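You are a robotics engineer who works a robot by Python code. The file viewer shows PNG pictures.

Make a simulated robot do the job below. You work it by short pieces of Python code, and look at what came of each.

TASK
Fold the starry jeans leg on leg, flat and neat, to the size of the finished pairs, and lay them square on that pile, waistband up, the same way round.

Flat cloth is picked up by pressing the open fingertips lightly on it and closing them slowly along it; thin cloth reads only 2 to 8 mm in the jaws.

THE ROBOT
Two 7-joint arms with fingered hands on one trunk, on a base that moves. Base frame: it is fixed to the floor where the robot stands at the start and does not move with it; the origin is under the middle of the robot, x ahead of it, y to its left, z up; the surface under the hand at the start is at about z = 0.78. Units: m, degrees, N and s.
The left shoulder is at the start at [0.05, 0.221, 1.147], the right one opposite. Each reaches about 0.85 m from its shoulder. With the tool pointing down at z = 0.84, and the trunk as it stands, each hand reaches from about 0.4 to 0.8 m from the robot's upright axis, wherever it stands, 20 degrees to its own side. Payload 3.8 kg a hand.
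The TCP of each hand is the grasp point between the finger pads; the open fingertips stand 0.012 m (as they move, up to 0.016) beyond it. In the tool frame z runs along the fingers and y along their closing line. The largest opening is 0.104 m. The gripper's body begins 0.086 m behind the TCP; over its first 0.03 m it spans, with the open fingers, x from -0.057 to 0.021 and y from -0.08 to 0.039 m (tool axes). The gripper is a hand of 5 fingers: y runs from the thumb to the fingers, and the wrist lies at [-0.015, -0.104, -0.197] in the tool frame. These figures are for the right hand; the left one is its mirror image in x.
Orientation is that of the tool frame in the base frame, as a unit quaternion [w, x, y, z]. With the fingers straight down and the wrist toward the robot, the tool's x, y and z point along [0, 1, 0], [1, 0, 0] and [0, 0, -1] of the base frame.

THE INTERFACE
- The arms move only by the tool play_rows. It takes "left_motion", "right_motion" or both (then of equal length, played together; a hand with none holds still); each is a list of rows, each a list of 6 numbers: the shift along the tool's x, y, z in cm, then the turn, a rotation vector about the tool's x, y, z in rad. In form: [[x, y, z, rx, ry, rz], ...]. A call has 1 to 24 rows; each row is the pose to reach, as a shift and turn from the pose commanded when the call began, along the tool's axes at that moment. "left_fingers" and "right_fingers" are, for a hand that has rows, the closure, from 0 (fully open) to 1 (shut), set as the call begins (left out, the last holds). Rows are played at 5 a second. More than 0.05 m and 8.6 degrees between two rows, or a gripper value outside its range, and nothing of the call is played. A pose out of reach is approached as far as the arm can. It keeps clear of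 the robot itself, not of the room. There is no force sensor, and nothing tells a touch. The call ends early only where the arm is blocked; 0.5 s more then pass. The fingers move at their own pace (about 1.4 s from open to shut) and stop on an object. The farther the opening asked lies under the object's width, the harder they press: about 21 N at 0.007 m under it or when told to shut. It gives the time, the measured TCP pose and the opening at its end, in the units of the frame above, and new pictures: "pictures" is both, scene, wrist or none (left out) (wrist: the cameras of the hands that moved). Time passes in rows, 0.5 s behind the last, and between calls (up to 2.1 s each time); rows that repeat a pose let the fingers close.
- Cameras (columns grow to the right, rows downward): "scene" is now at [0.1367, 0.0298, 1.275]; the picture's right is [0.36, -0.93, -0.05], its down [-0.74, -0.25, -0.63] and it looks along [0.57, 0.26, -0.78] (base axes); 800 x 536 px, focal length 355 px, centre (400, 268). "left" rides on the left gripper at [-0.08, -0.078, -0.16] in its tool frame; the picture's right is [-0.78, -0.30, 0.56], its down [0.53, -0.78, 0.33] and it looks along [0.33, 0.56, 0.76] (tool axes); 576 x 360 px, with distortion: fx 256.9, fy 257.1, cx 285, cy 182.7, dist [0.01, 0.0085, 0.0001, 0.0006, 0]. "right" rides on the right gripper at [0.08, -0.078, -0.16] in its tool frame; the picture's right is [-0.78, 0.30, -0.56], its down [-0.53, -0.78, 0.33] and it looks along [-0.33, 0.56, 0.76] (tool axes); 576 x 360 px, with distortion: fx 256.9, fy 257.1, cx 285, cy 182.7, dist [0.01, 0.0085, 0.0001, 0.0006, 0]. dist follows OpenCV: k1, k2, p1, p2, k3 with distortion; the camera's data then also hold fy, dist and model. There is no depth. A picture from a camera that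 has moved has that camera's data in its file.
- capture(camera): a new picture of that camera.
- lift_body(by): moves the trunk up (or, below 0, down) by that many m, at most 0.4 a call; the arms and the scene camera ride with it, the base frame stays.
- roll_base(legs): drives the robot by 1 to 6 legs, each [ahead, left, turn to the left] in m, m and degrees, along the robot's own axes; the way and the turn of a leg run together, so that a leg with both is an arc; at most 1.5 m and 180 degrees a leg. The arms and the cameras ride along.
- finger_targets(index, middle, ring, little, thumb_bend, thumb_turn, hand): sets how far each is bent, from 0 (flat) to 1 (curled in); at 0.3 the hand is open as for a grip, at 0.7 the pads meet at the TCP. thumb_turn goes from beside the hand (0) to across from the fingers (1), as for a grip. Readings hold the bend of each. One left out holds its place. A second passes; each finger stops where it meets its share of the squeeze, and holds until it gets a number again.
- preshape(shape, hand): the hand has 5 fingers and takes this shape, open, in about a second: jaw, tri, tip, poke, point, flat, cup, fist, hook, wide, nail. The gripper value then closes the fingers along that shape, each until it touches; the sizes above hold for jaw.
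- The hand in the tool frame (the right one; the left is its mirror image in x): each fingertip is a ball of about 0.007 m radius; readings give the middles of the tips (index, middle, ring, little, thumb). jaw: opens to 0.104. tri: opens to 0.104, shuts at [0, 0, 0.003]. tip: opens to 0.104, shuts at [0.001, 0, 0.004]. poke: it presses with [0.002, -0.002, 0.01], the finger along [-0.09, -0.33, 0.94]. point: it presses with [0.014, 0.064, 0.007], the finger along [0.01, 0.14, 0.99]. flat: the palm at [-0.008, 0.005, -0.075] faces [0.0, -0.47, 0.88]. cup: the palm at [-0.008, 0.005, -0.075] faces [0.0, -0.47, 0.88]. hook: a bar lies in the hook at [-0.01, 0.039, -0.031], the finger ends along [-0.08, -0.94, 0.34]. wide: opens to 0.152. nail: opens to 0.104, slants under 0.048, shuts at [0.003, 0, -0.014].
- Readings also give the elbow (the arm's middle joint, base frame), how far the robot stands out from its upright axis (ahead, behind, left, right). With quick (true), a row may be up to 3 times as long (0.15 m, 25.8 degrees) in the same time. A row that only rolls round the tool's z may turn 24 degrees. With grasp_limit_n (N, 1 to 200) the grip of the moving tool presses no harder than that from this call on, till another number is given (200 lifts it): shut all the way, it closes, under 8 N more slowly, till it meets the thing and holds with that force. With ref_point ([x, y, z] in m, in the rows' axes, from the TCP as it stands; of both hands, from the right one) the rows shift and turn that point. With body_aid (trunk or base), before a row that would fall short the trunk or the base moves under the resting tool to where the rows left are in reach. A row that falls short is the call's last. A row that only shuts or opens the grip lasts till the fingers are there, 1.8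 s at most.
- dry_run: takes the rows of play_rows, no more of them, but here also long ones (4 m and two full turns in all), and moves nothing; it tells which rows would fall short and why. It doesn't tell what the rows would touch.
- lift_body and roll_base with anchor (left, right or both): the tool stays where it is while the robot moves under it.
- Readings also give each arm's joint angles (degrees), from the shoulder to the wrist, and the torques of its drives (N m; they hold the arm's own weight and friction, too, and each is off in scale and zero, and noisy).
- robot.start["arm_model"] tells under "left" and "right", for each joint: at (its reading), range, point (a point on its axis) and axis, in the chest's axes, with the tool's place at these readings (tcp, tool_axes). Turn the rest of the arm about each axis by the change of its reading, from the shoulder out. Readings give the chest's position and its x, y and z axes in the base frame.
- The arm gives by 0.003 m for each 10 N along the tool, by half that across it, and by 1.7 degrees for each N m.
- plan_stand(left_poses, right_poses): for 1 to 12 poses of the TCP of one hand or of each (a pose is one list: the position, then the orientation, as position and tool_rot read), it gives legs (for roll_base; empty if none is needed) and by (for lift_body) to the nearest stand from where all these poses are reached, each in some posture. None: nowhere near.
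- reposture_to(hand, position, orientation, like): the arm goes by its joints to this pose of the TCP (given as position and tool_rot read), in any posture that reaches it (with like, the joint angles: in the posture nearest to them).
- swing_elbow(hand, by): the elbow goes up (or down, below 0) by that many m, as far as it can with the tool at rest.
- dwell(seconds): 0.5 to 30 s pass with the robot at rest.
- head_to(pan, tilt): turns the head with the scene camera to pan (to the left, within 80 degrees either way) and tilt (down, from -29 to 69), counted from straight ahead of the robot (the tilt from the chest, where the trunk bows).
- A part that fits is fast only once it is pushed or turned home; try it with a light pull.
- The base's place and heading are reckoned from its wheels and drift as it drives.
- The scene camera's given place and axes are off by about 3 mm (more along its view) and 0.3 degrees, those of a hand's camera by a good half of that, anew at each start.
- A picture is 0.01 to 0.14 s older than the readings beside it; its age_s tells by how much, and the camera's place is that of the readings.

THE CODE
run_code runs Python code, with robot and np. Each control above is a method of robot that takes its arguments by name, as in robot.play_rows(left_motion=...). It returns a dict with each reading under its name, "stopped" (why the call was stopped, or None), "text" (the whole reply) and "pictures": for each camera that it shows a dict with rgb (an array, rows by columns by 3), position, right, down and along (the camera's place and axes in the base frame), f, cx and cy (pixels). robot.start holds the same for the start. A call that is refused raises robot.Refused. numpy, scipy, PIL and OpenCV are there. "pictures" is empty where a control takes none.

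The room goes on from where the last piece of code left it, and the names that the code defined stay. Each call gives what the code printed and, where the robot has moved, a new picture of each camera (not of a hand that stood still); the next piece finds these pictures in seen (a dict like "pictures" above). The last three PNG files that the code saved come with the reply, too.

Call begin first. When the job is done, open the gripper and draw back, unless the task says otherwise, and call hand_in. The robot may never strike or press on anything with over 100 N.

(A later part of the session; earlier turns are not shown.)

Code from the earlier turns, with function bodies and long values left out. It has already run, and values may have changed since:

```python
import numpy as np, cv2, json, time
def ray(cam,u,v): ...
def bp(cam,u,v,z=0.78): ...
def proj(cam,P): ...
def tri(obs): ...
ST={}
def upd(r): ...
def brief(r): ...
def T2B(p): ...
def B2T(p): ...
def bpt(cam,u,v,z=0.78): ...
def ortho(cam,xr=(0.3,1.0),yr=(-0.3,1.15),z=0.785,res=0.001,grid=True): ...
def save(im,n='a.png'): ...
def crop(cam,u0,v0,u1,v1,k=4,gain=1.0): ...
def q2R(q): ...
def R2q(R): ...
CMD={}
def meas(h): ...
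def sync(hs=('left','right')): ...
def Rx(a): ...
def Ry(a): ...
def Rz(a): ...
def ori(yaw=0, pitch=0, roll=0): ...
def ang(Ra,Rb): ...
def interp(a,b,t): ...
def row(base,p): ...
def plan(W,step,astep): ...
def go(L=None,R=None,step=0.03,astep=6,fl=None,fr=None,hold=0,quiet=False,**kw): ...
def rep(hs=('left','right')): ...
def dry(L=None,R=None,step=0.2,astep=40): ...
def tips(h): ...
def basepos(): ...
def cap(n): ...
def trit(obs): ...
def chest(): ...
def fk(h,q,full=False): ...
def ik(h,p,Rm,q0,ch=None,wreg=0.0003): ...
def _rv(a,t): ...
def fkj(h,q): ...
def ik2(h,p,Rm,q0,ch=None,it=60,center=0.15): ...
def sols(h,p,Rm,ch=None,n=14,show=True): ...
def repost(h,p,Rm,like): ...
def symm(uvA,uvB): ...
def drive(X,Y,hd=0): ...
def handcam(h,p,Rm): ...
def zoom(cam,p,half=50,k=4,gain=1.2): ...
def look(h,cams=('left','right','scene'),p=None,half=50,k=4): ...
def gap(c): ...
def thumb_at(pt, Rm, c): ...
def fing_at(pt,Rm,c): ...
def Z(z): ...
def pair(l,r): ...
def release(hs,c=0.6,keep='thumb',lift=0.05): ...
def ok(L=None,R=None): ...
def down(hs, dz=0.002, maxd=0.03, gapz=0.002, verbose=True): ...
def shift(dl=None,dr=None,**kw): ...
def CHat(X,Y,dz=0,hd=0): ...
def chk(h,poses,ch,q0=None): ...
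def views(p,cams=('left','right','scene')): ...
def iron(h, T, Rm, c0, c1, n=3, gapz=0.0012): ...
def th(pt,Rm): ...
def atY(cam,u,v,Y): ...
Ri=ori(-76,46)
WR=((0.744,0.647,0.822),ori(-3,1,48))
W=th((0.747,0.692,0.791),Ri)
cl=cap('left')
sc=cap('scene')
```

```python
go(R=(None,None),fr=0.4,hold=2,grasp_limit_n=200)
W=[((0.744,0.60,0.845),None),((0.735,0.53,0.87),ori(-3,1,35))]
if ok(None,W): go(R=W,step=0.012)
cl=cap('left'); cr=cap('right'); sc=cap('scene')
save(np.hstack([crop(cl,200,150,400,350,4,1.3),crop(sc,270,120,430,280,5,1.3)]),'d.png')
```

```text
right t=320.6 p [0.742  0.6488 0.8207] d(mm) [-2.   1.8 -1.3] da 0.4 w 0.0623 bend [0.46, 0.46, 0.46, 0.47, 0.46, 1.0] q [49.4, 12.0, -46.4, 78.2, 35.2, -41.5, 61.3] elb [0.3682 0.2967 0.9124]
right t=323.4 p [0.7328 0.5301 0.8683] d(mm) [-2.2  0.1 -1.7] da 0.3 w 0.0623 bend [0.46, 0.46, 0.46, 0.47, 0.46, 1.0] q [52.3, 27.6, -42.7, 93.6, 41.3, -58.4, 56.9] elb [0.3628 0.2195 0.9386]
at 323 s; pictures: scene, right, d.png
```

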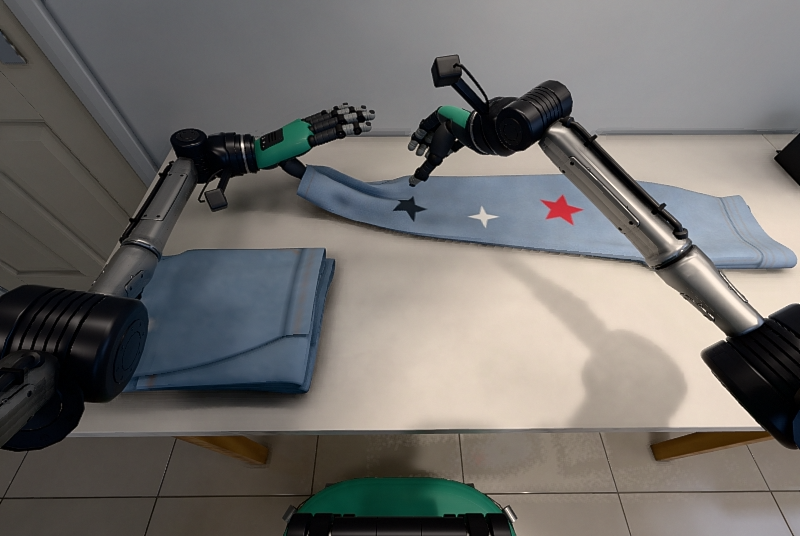

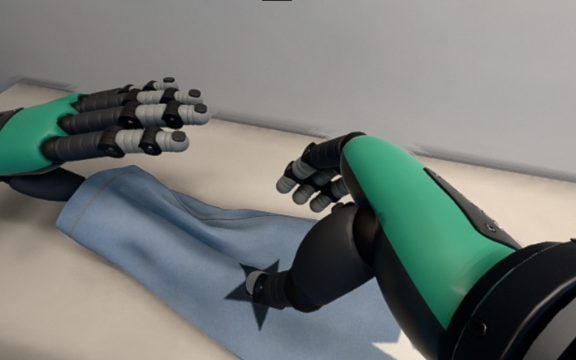

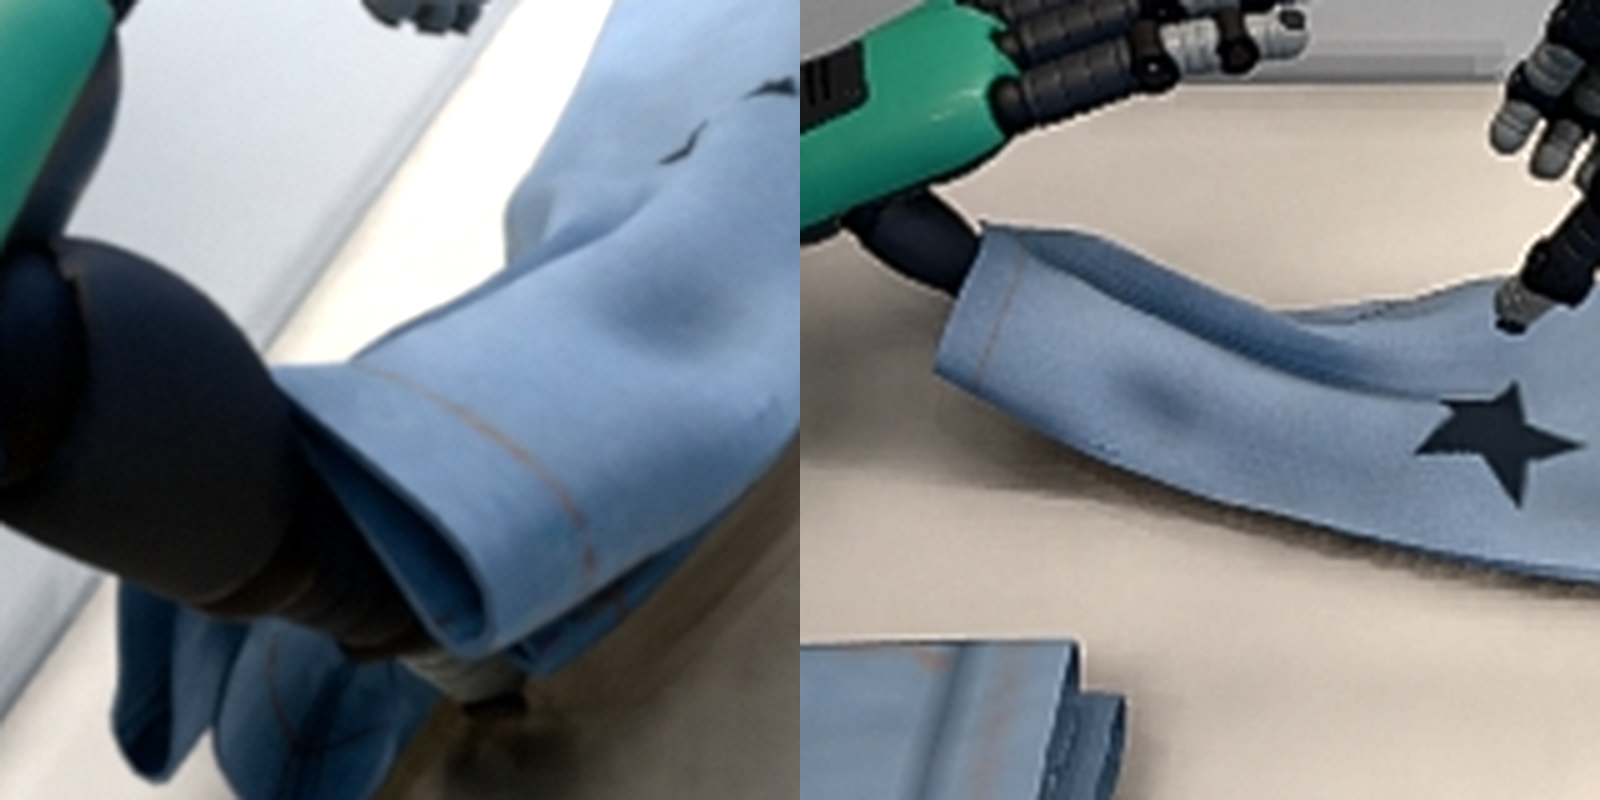

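```python
W=((0.70,0.45,0.90),ori(20,15,10))
if ok(None,W): go(R=W)
Ri=ori(-80,40); T=np.array([0.765,0.688,0.7905])
W=th(T,Ri)
if ok(W,None): go(L=W,step=0.005,astep=2,hold=1)
ims=[views((0.76,0.68,0.80))]
go(L=(thumb_at(T+Z(0.002),Ri,0.1),Ri),fl=0.1,hold=3)
for cc in (0.3,0.5,0.65,0.8):
    go(L=(thumb_at(T+Z(0.002),Ri,cc),Ri),fl=cc,step=0.005,quiet=True); print(tips('left')[4],ST['left_gripper_width'])
ims.append(views((0.76,0.68,0.80))); save(np.vstack(ims))
```

```text
right t=325.1 p [0.6989 0.4503 0.9001] d(mm) [-1.1  0.3  0.1] da 0.5 w 0.0623 bend [0.46, 0.46, 0.46, 0.47, 0.46, 1.0] q [53.8, 45.5, -45.1, 109.2, 44.8, -56.9, 34.2] elb [0.3363 0.145  0.977 ]
left t=326.5 p [0.7717 0.646  0.8268] d(mm) [ 0.4 -0.5 -0.8] da 0.4 w 0.1394 bend [0.0, 0.0, 0.0, 0.0, 0.32, 1.0] q [71.3, 10.0, -19.2, 16.9, 100.8, -81.7, -101.1] elb [0.4385 0.82   1.0112]
left t=327.9 p [0.773  0.6495 0.8287] d(mm) [1.2 0.4 0.1] da 0.4 w 0.0942 bend [0.34, 0.33, 0.35, 0.34, 0.34, 0.98] q [72.1, 10.0, -19.1, 15.4, 100.7, -82.1, -101.7] elb [0.4434 0.8206 1.0123]
[0.7657 0.683  0.7957] 0.0679
[0.7651 0.6845 0.7947] 0.0552
[0.7651 0.6821 0.7974] 0.0366
[0.763  0.6729 0.809 ] 0.0214
at 332 s; pictures: scene, right, left, a.png
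```

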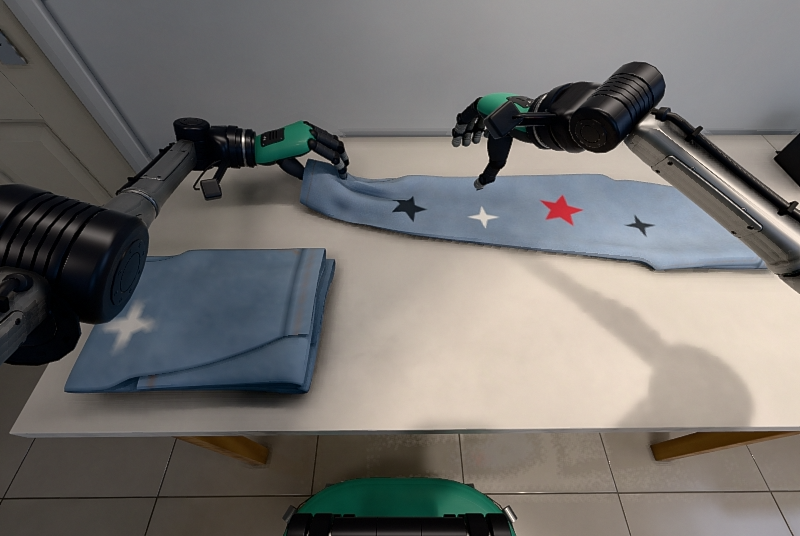

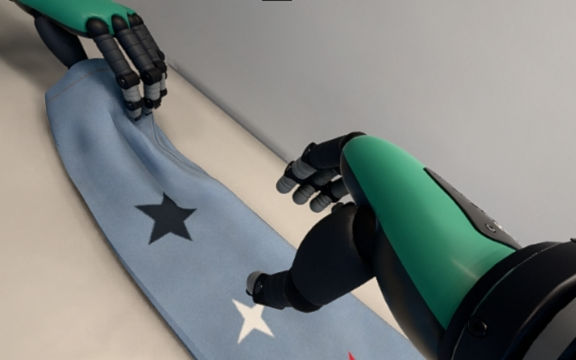

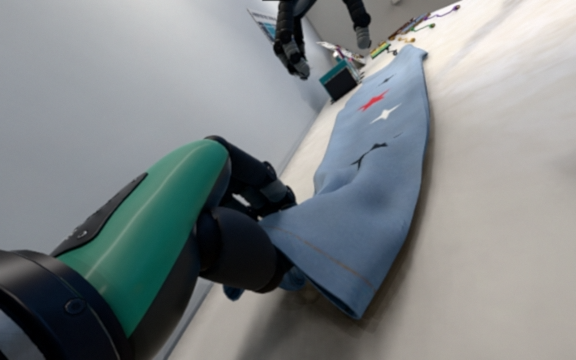

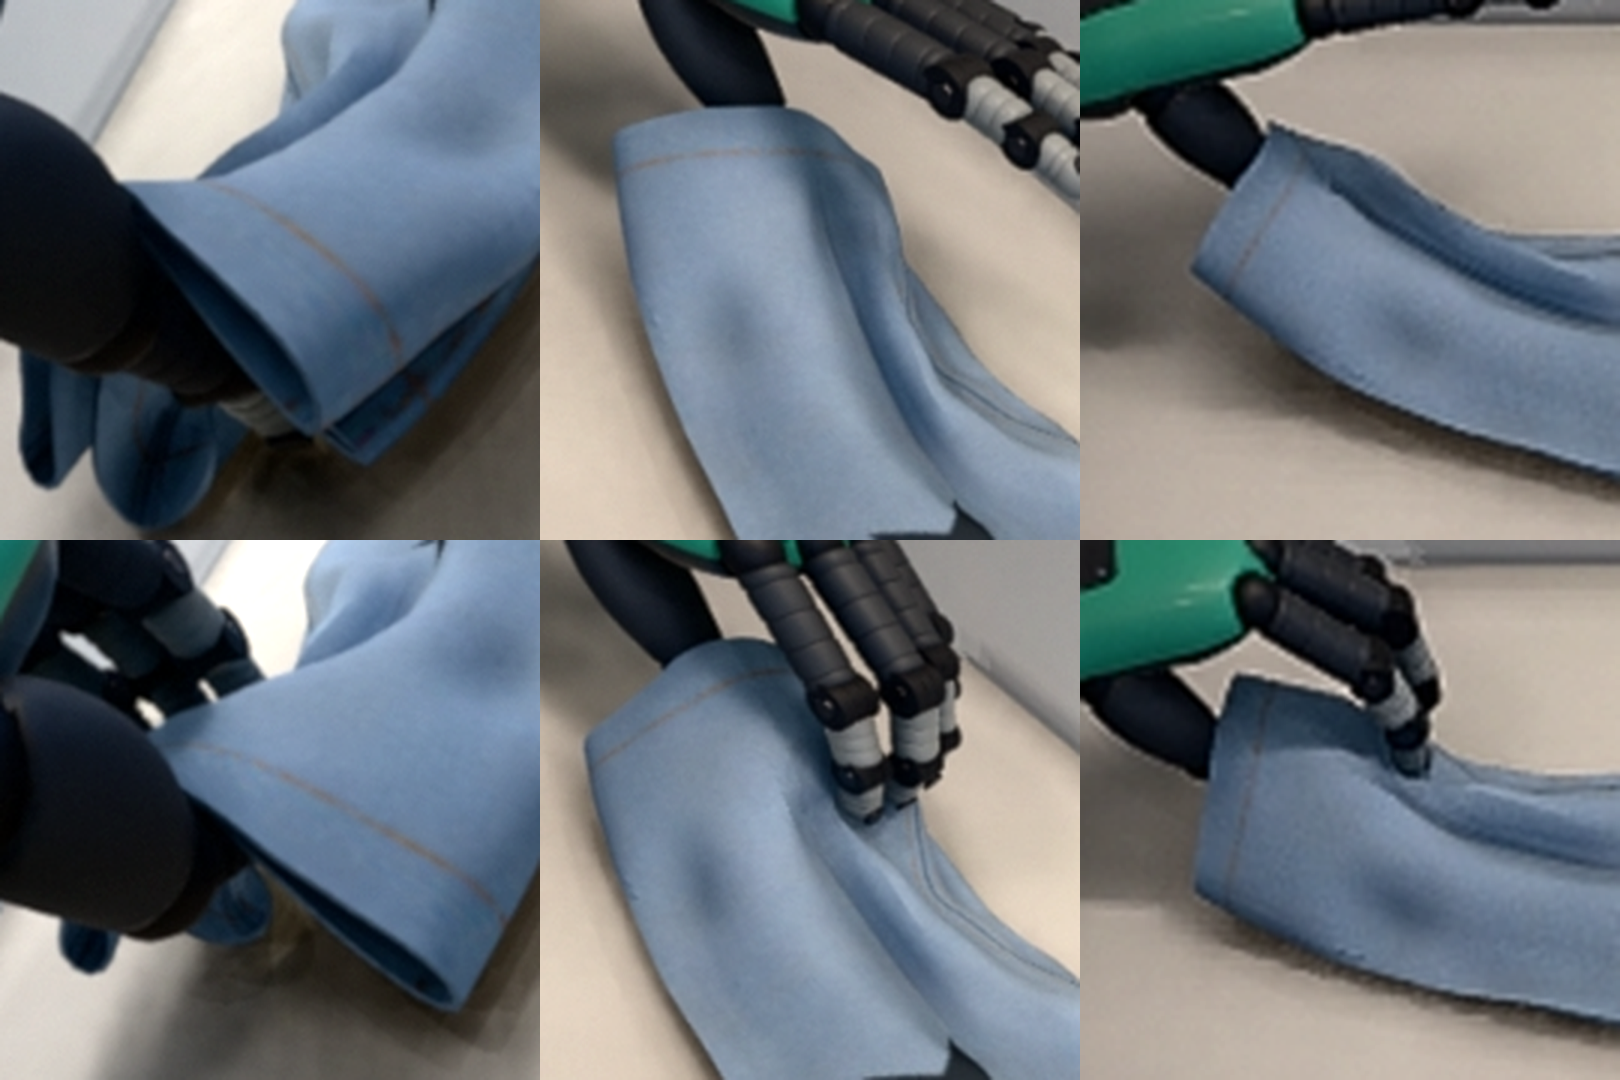

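```python
sync(['left']); rep(['left'])
r=upd(robot.roll_base(legs=[[0.0,0.07,0]],anchor='left')); print(r['stopped']); rep(); sync(); print(basepos())
Ri=ori(-80,40); T=np.array([0.762,0.697,0.792])
go(L=(thumb_at(T+Z(0.008),Ri,0.5),Ri),fl=0.5,step=0.006,hold=1)
go(L=(thumb_at(T,Ri,0.5),Ri),step=0.006,hold=1); print(tips('left'))
sc=cap('scene'); cr=cap('right')
save(np.hstack([ortho(c_,(0.63,0.87),(0.48,0.78),z=0.79,res=0.0005) for c_ in (sc,cr)]))
```

```text
left t=332.2 p [0.7655 0.667  0.8143] d(mm) [0. 0. 0.] da 0.0 w 0.0214 bend [0.68, 0.65, 0.65, 0.65, 0.64, 1.0] q [72.2, 11.7, -24.1, 12.4, 106.4, -83.0, -105.1] elb [0.4365 0.8267 1.0145]
None
left t=335.6 p [0.767  0.6667 0.8138] d(mm) [ 1.5 -0.3 -0.5] da 0.2 w 0.0126 bend [0.66, 0.67, 0.7, 0.7, 0.65, 1.0] q [65.0, 8.8, -24.2, 27.8, 104.2, -75.0, -96.7] elb [0.4263 0.882  0.9763]
right t=335.6 p [0.7007 0.5203 0.8996] d(mm) [ 0.7 70.3 -0.4] da 0.3 w 0.0623 bend [0.46, 0.46, 0.46, 0.47, 0.46, 1.0] q [53.8, 45.4, -45.1, 109.1, 44.9, -56.9, 34.2] elb [0.3342 0.2141 0.9788]
(array([0.1094, 0.631 ]), np.float64(-0.29999999999999893))
left t=336.7 p [0.7661 0.6737 0.8233] d(mm) [-0.1  0.3  0.2] da 0.3 w 0.0501 bend [0.5, 0.5, 0.5, 0.5, 0.51, 1.0] q [63.9, 10.3, -24.0, 31.8, 104.0, -75.2, -94.1] elb [0.4261 0.8909 0.9715]
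left t=337.5 p [0.7645 0.674  0.815 ] d(mm) [-1.7  0.6 -0.1] da 0.3 w 0.0506 bend [0.5, 0.5, 0.5, 0.5, 0.5, 1.0] q [64.5, 9.6, -23.8, 28.9, 104.0, -75.5, -96.2] elb [0.4257 0.8817 0.9736]
[[0.7635 0.646  0.8327]
 [0.7808 0.6486 0.8334]
 [0.796  0.6535 0.8374]
 [0.8084 0.6615 0.8475]
 [0.7609 0.6975 0.7905]]
at 337 s; pictures: scene, right, left, a.png
```

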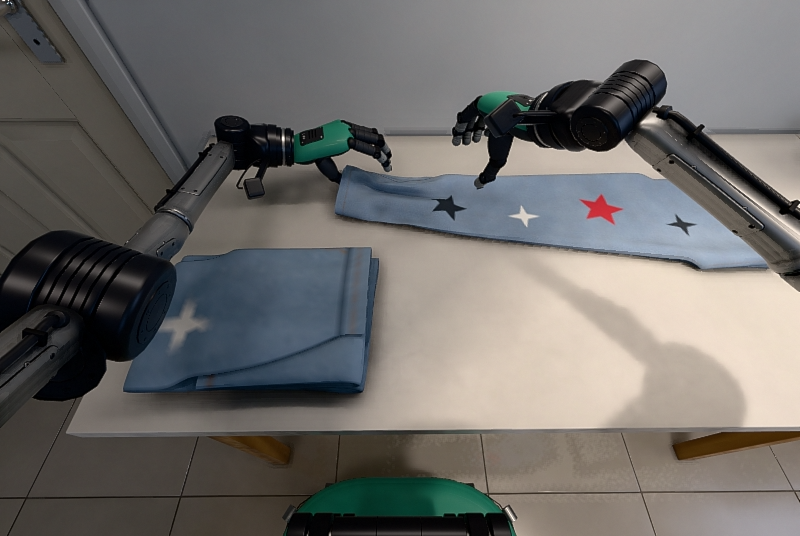

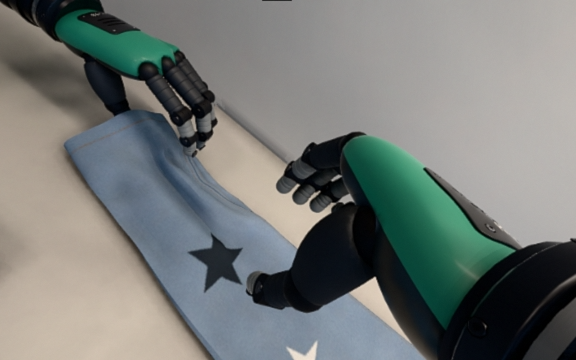

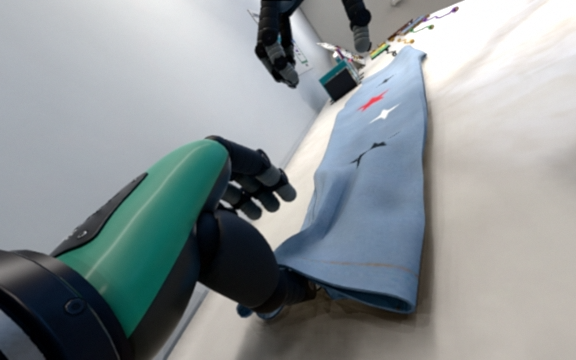

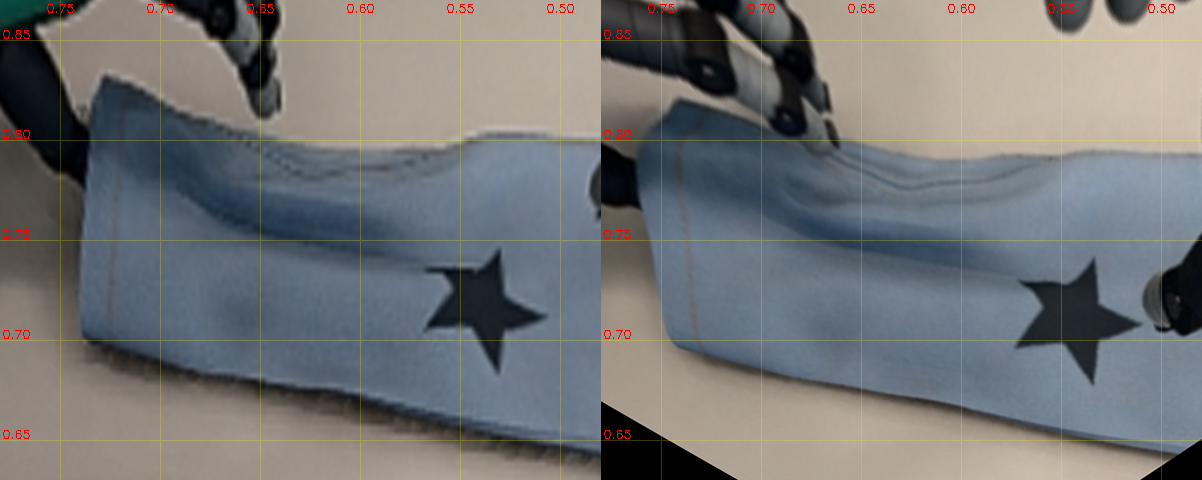

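```python
def iron(h,T,Rm,c0,c1,z=0.7925,n=3,lift=0.045):
    key='L' if h=='left' else 'R'; fk_='fl' if h=='left' else 'fr'
    p=thumb_at((T[0],T[1],0.8),Rm,c0); p[2]=z+0.035
    if not ok(**{key:(p,Rm)}): return
    go(**{key:(p,Rm),fk_:c0},quiet=True,hold=1,grasp_limit_n=200)
    p=p.copy(); p[2]=z+0.01; go(**{key:(p,Rm)},step=0.008,quiet=True)
    p=p.copy(); p[2]=z; go(**{key:(p,Rm)},step=0.003,hold=1)
    for cc in np.linspace(c0,c1,n+1)[1:]:
        p=thumb_at((T[0],T[1],0.8),Rm,cc); p[2]=z
        go(**{key:(p,Rm),fk_:cc},step=0.003,quiet=True)
    rep([h]); go(**{key:(CMD[h][0]+Z(lift),None)},step=0.01,quiet=True)
Rm=ori(-3,0,8)
go(R=((0.725,0.55,0.85),Rm))
iron('right',(0.686,0.605),Rm,0.37,0.05)
W=((0.70,0.50,0.90),ori(20,15,10))
if ok(None,W): go(R=W)
sc=cap('scene'); cr=cap('right')
save(np.hstack([ortho(c_,(0.63,0.87),(0.48,0.78),z=0.79,res=0.0005) for c_ in (sc,cr)]))
```

```text
right t=339.0 p [0.7251 0.5493 0.8503] d(mm) [ 0.1 -0.7  0.3] da 0.2 w 0.0623 bend [0.46, 0.46, 0.46, 0.47, 0.46, 1.0] q [60.4, 27.7, -51.3, 93.8, 31.1, -77.8, 53.2] elb [0.3849 0.2903 0.9664]
right t=342.1 p [0.7247 0.6017 0.797 ] d(mm) [-1.  -0.9  4.5] da 0.5 w 0.0641 bend [0.45, 0.46, 0.45, 0.45, 0.45, 1.0] q [59.0, 20.1, -57.1, 86.2, 24.0, -72.5, 58.0] elb [0.3946 0.3281 0.9486]
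right t=344.8 p [0.7413 0.6014 0.797 ] d(mm) [-0.6 -0.4  4.5] da 0.8 w 0.0961 bend [0.3, 0.32, 0.31, 0.32, 0.34, 0.98] q [60.3, 18.5, -56.8, 81.8, 24.4, -70.7, 56.3] elb [0.4017 0.3373 0.9531]
right t=347.8 p [0.7008 0.4991 0.8992] d(mm) [ 0.8 -0.9 -0.8] da 0.3 w 0.0958 bend [0.33, 0.32, 0.32, 0.33, 0.34, 0.98] q [52.6, 48.5, -43.6, 109.5, 47.7, -55.0, 32.3] elb [0.3241 0.2042 0.9849]
at 348 s; pictures: scene, right, a.png
```

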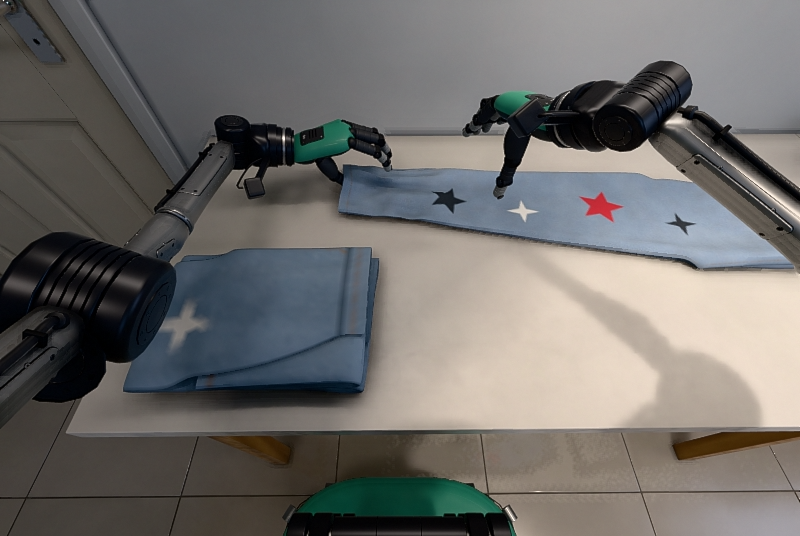

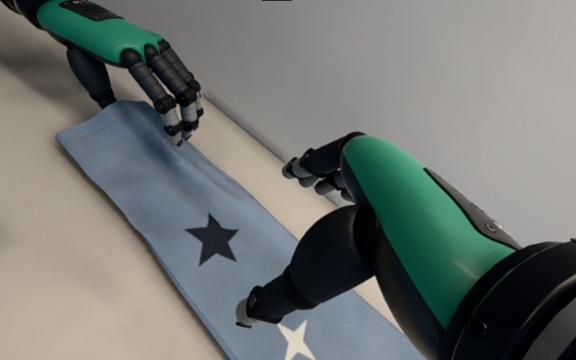

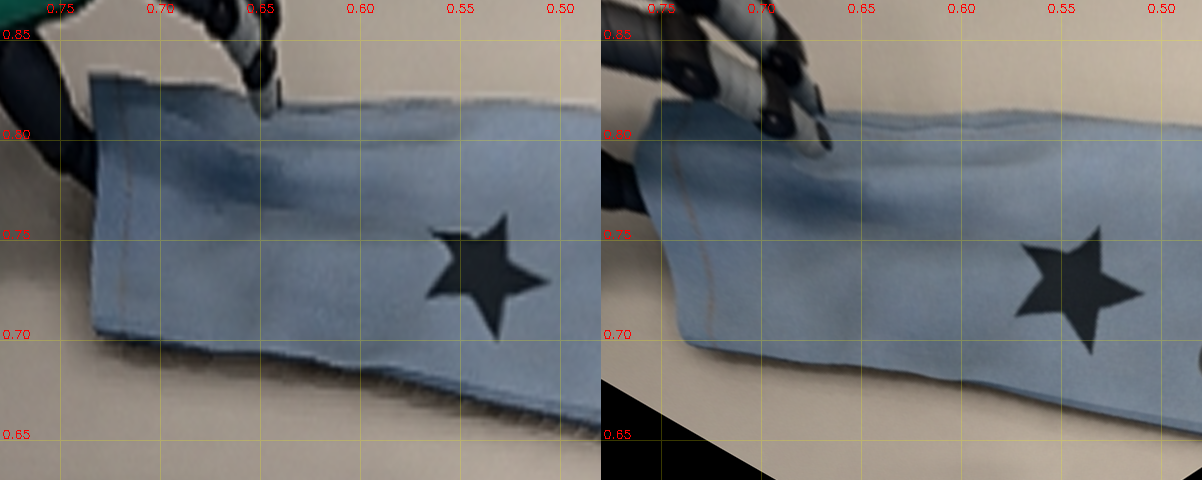

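```python
Ri=ori(-84,34); T=np.array([0.760,0.694,0.7915])
W=[(thumb_at(T,Ri,0.5),Ri),(thumb_at(T,Ri,0.95),Ri),((0.76,0.665,0.85),ori(-86,25))]
if ok(W,None):
    go(L=W[0],astep=3,step=0.005)
    for cc in (0.65,0.8,0.9):
        go(L=(thumb_at(T,Ri,cc),Ri),fl=cc,step=0.005,quiet=True,grasp_limit_n=10); print(tips('left')[4],ST['left_gripper_width'])
    go(L=W[1],fl=1,hold=4); ims=[views((0.76,0.68,0.80))]
    go(L=W[2],step=0.008,hold=1); ims.append(views((0.76,0.67,0.83))); save(np.vstack(ims))
```

```text
left t=348.8 p [0.7618 0.6678 0.8115] d(mm) [-1.  -0.1 -0.5] da 0.2 w 0.0522 bend [0.5, 0.5, 0.5, 0.5, 0.5, 1.0] q [68.7, 8.1, -27.5, 25.3, 100.1, -77.3, -95.1] elb [0.4354 0.8731 0.9943]
[0.7602 0.6913 0.7911] 0.0355
[0.7593 0.6912 0.7935] 0.0217
[0.7576 0.6884 0.7975] 0.0151
left t=352.8 p [0.7608 0.6852 0.8   ] d(mm) [-0.  -1.4  0.7] da 0.2 w 0.0115 bend [0.69, 0.67, 0.7, 0.7, 0.66, 1.0] q [70.9, 7.8, -26.6, 17.8, 100.4, -79.3, -100.3] elb [0.4406 0.8731 1.0045]
left t=354.6 p [0.7598 0.6646 0.8507] d(mm) [-0.2 -0.4  0.7] da 0.2 w 0.0106 bend [0.69, 0.68, 0.7, 0.7, 0.67, 1.0] q [70.0, 10.6, -31.9, 37.7, 93.3, -78.5, -81.4] elb [0.435  0.8855 0.9982]
at 355 s; pictures: scene, left, a.png
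```

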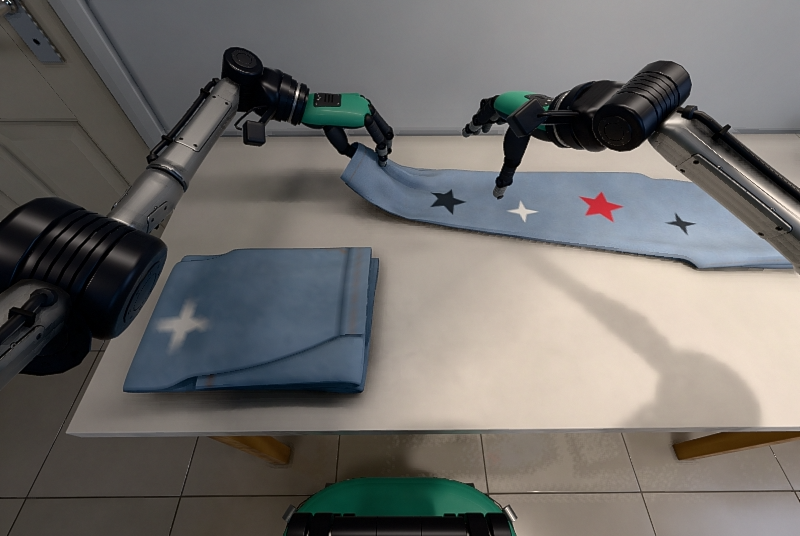

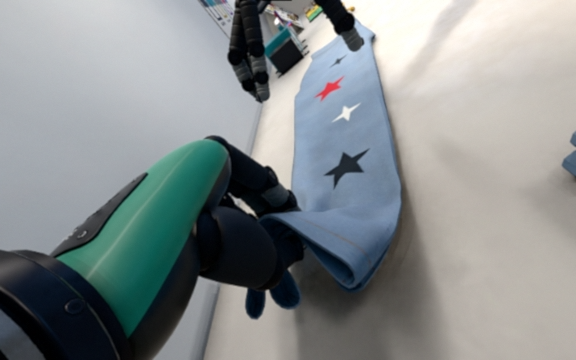

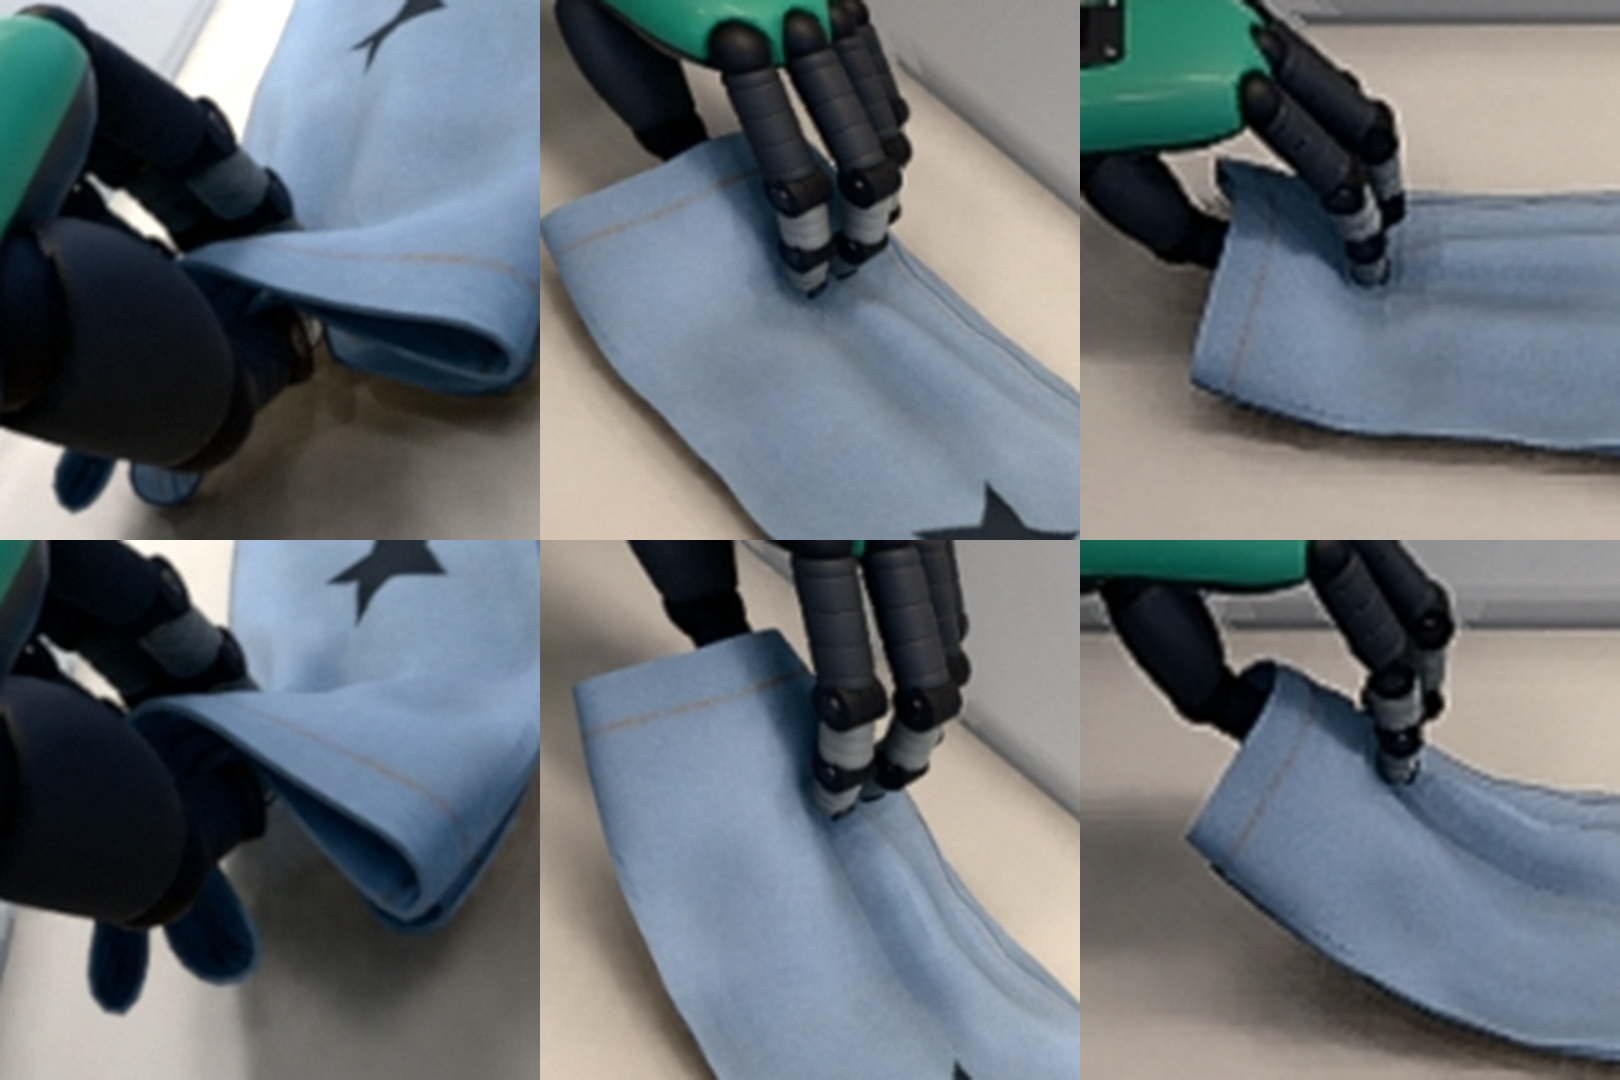

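```python
W=((0.58,0.33,0.92),ori(20,25))
if ok(None,W): go(R=W,fr=0.35)
W=[((0.756,0.625,0.90),ori(-87,15)),((0.752,0.585,0.935),ori(-88,8))]
if ok(W,None): go(L=W,step=0.01,astep=3)
r=upd(robot.roll_base(legs=[[0.0,-0.20,0]],anchor='left')); print(r['stopped']); rep(); sync(); print(basepos())
W=[((0.748,0.52,0.96),ori(-90,0))]
if ok(W,None): go(L=W,step=0.01,astep=3)
sc=cap('scene'); save(ortho(sc,(0.5,0.9),(-0.15,0.85),z=0.788,res=0.0007),'a.png')
```

```text
right t=357.0 p [0.5799 0.3288 0.9195] d(mm) [-0.1 -1.2 -0.5] da 0.3 w 0.069 bend [0.44, 0.44, 0.44, 0.44, 0.43, 0.99] q [43.6, 107.5, -54.0, 133.7, 23.8, -10.8, 69.0] elb [0.1465 0.1208 1.1861]
left t=360.1 p [0.7514 0.5851 0.9342] d(mm) [-0.6  0.1 -0.8] da 0.4 w 0.0104 bend [0.69, 0.69, 0.7, 0.7, 0.67, 1.0] q [83.3, 1.5, -41.8, 39.6, 81.0, -81.4, -61.0] elb [0.46   0.8357 1.0629]
None
left t=364.7 p [0.7511 0.5866 0.9343] d(mm) [-0.9  1.6 -0.7] da 0.3 w 0.0104 bend [0.69, 0.69, 0.7, 0.7, 0.67, 1.0] q [79.5, 22.0, -35.8, 45.8, 87.1, -93.8, -72.0] elb [0.4376 0.7441 1.0496]
right t=364.7 p [0.5775 0.1312 0.92  ] d(mm) [  -2.5 -198.8    0. ] da 0.1 w 0.069 bend [0.44, 0.44, 0.44, 0.44, 0.43, 0.99] q [43.5, 107.4, -53.9, 133.6, 23.8, -10.9, 68.8] elb [ 0.1465 -0.075   1.1886]
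(array([0.1112, 0.4333]), np.float64(-0.3999999999999986))
left t=366.8 p [0.7477 0.5204 0.9603] d(mm) [-0.3  0.4  0.3] da 0.3 w 0.0104 bend [0.69, 0.69, 0.7, 0.7, 0.67, 1.0] q [85.1, 14.1, -41.1, 45.9, 80.9, -94.7, -64.3] elb [0.4557 0.7029 1.0717]
at 367 s; pictures: scene, right, left, a.png
```

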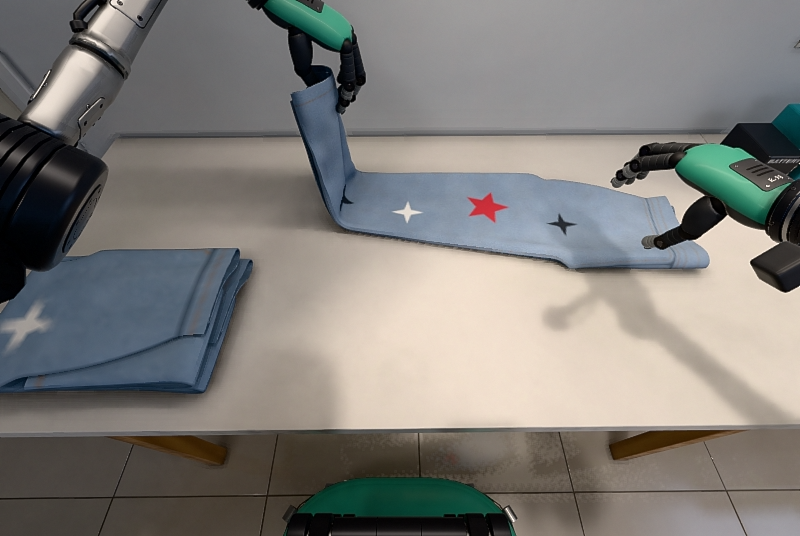

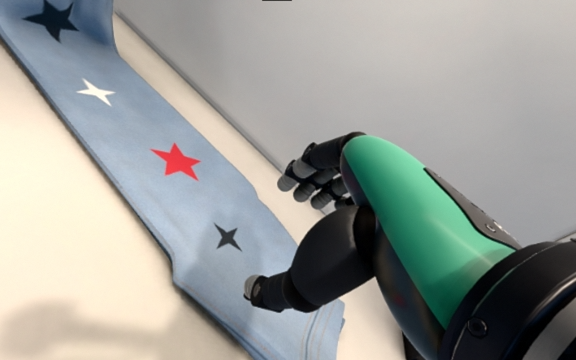

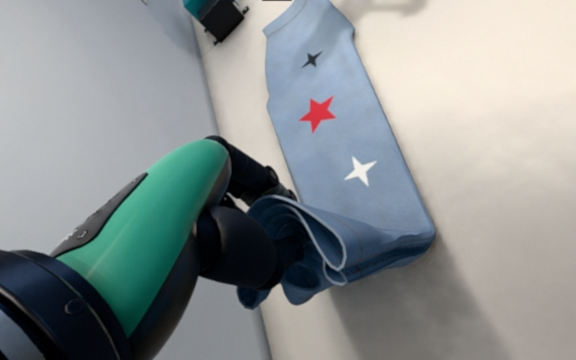

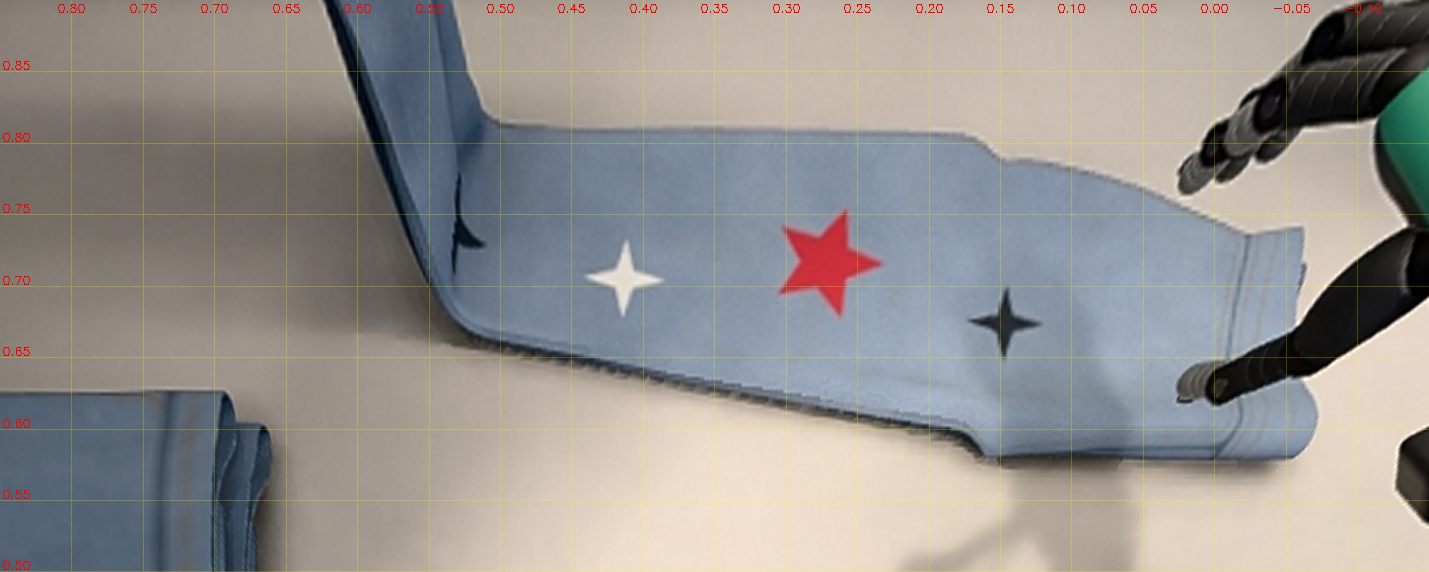

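```python
W=[((0.752,0.60,0.93),ori(-87,8)),((0.753,0.672,0.885),ori(-82,15))]
if ok(W,None): go(L=W,step=0.01,astep=3)
Rr=ori(12,38); c=0.35
W=[((0.62,0.35,0.92),Rr),(thumb_at((0.63,0.54,0.83),Rr,c),Rr),(thumb_at((0.64,0.54,0.792),Rr,c),Rr)]
if ok(None,W): go(R=W[:2],fr=c); go(R=W[2],step=0.01)
```

```text
left t=371.6 p [0.7527 0.6716 0.8852] d(mm) [-0.3 -0.4  0.2] da 0.2 w 0.0103 bend [0.69, 0.68, 0.7, 0.7, 0.67, 1.0] q [74.0, 27.5, -28.1, 37.9, 89.2, -92.9, -82.8] elb [0.4176 0.7739 1.0313]
right t=375.4 p [0.6588 0.5454 0.8564] d(mm) [-1.2 -0.9 -0.5] da 0.3 w 0.069 bend [0.44, 0.44, 0.44, 0.44, 0.43, 0.99] q [53.6, 12.4, -75.1, 100.5, -24.0, -69.6, 73.8] elb [0.3727 0.1755 0.9179]
right t=376.8 p [0.6694 0.5455 0.8176] d(mm) [-0.7 -0.9 -1.3] da 0.3 w 0.069 bend [0.44, 0.44, 0.44, 0.44, 0.43, 0.99] q [51.4, 11.5, -76.0, 94.3, -27.9, -64.8, 77.7] elb [0.367  0.1767 0.9089]
at 377 s; pictures: scene, right, left
```

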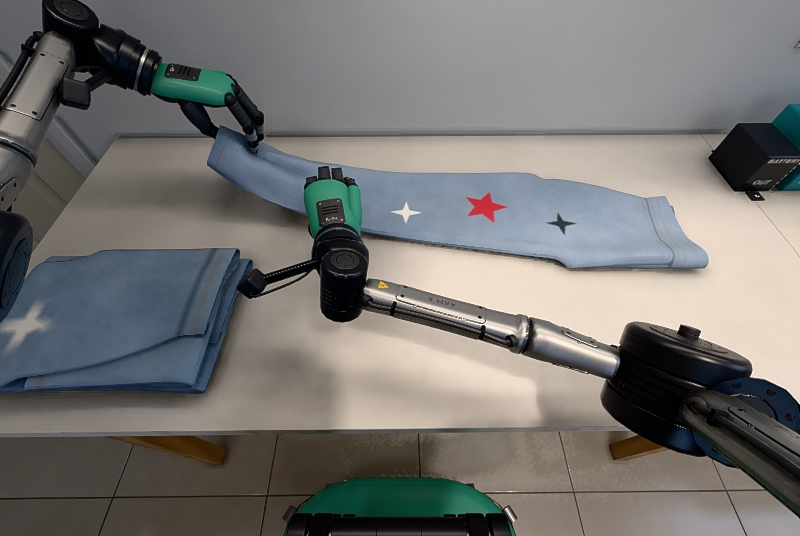

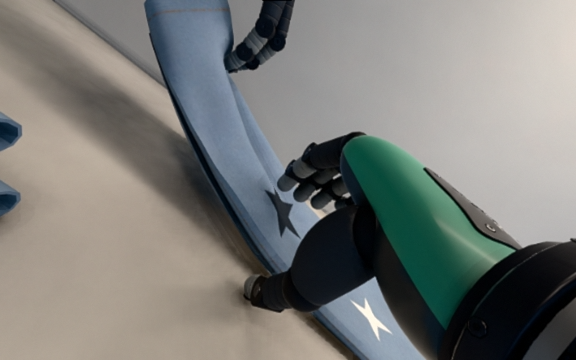

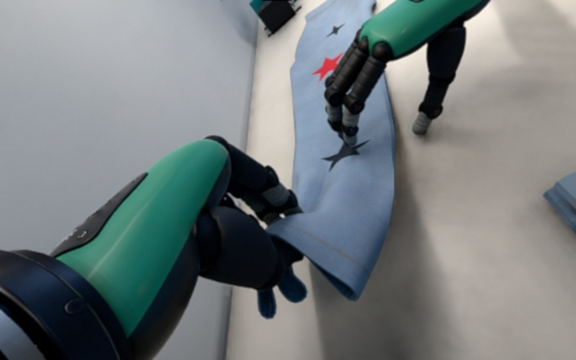

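```python
Rr=ori(15,40); c=0.1
W=[(thumb_at((0.645,0.595,0.792),Rr,c),Rr),(thumb_at((0.715,0.60,0.791),Rr,c),Rr)]
WL=(CMD['left'][0]+np.array([0,0,0.012]),None)
if ok(WL,None): go(L=WL,step=0.005)
if ok(None,W):
    shift(None,(0,0,0.012),fr=c,hold=2)
    go(R=W[0],step=0.01); ims=[views((0.69,0.59,0.80))]
    go(R=W[1],step=0.008,hold=1); ims.append(views((0.69,0.59,0.80))); save(np.vstack(ims))
```

```text
left t=377.9 p [0.7534 0.6706 0.8978] d(mm) [ 0.4 -1.4  0.8] da 0.4 w 0.0103 bend [0.69, 0.68, 0.7, 0.7, 0.67, 1.0] q [74.9, 27.8, -27.9, 38.7, 89.0, -93.8, -81.5] elb [0.4237 0.7737 1.0327]
right t=378.7 p [0.67   0.5458 0.8317] d(mm) [-0.1 -0.6  0.8] da 0.3 w 0.0951 bend [0.34, 0.34, 0.34, 0.35, 0.33, 0.98] q [52.9, 11.8, -76.1, 95.9, -26.1, -66.1, 76.8] elb [0.3699 0.1752 0.913 ]
right t=380.9 p [0.6818 0.6048 0.8276] d(mm) [-1.3 -0.4 -0.5] da 0.3 w 0.0951 bend [0.34, 0.34, 0.34, 0.34, 0.33, 0.98] q [54.9, 2.3, -77.8, 83.4, -29.6, -60.9, 80.0] elb [0.3786 0.225  0.9209]
right t=383.4 p [0.752  0.61   0.8265] d(mm) [-1.1 -0.2 -0.6] da 0.3 w 0.0946 bend [0.34, 0.34, 0.34, 0.34, 0.33, 0.97] q [63.7, -2.9, -79.7, 66.0, -24.9, -51.5, 85.6] elb [0.4065 0.2488 0.9545]
at 383 s; pictures: scene, right, left, a.png
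```

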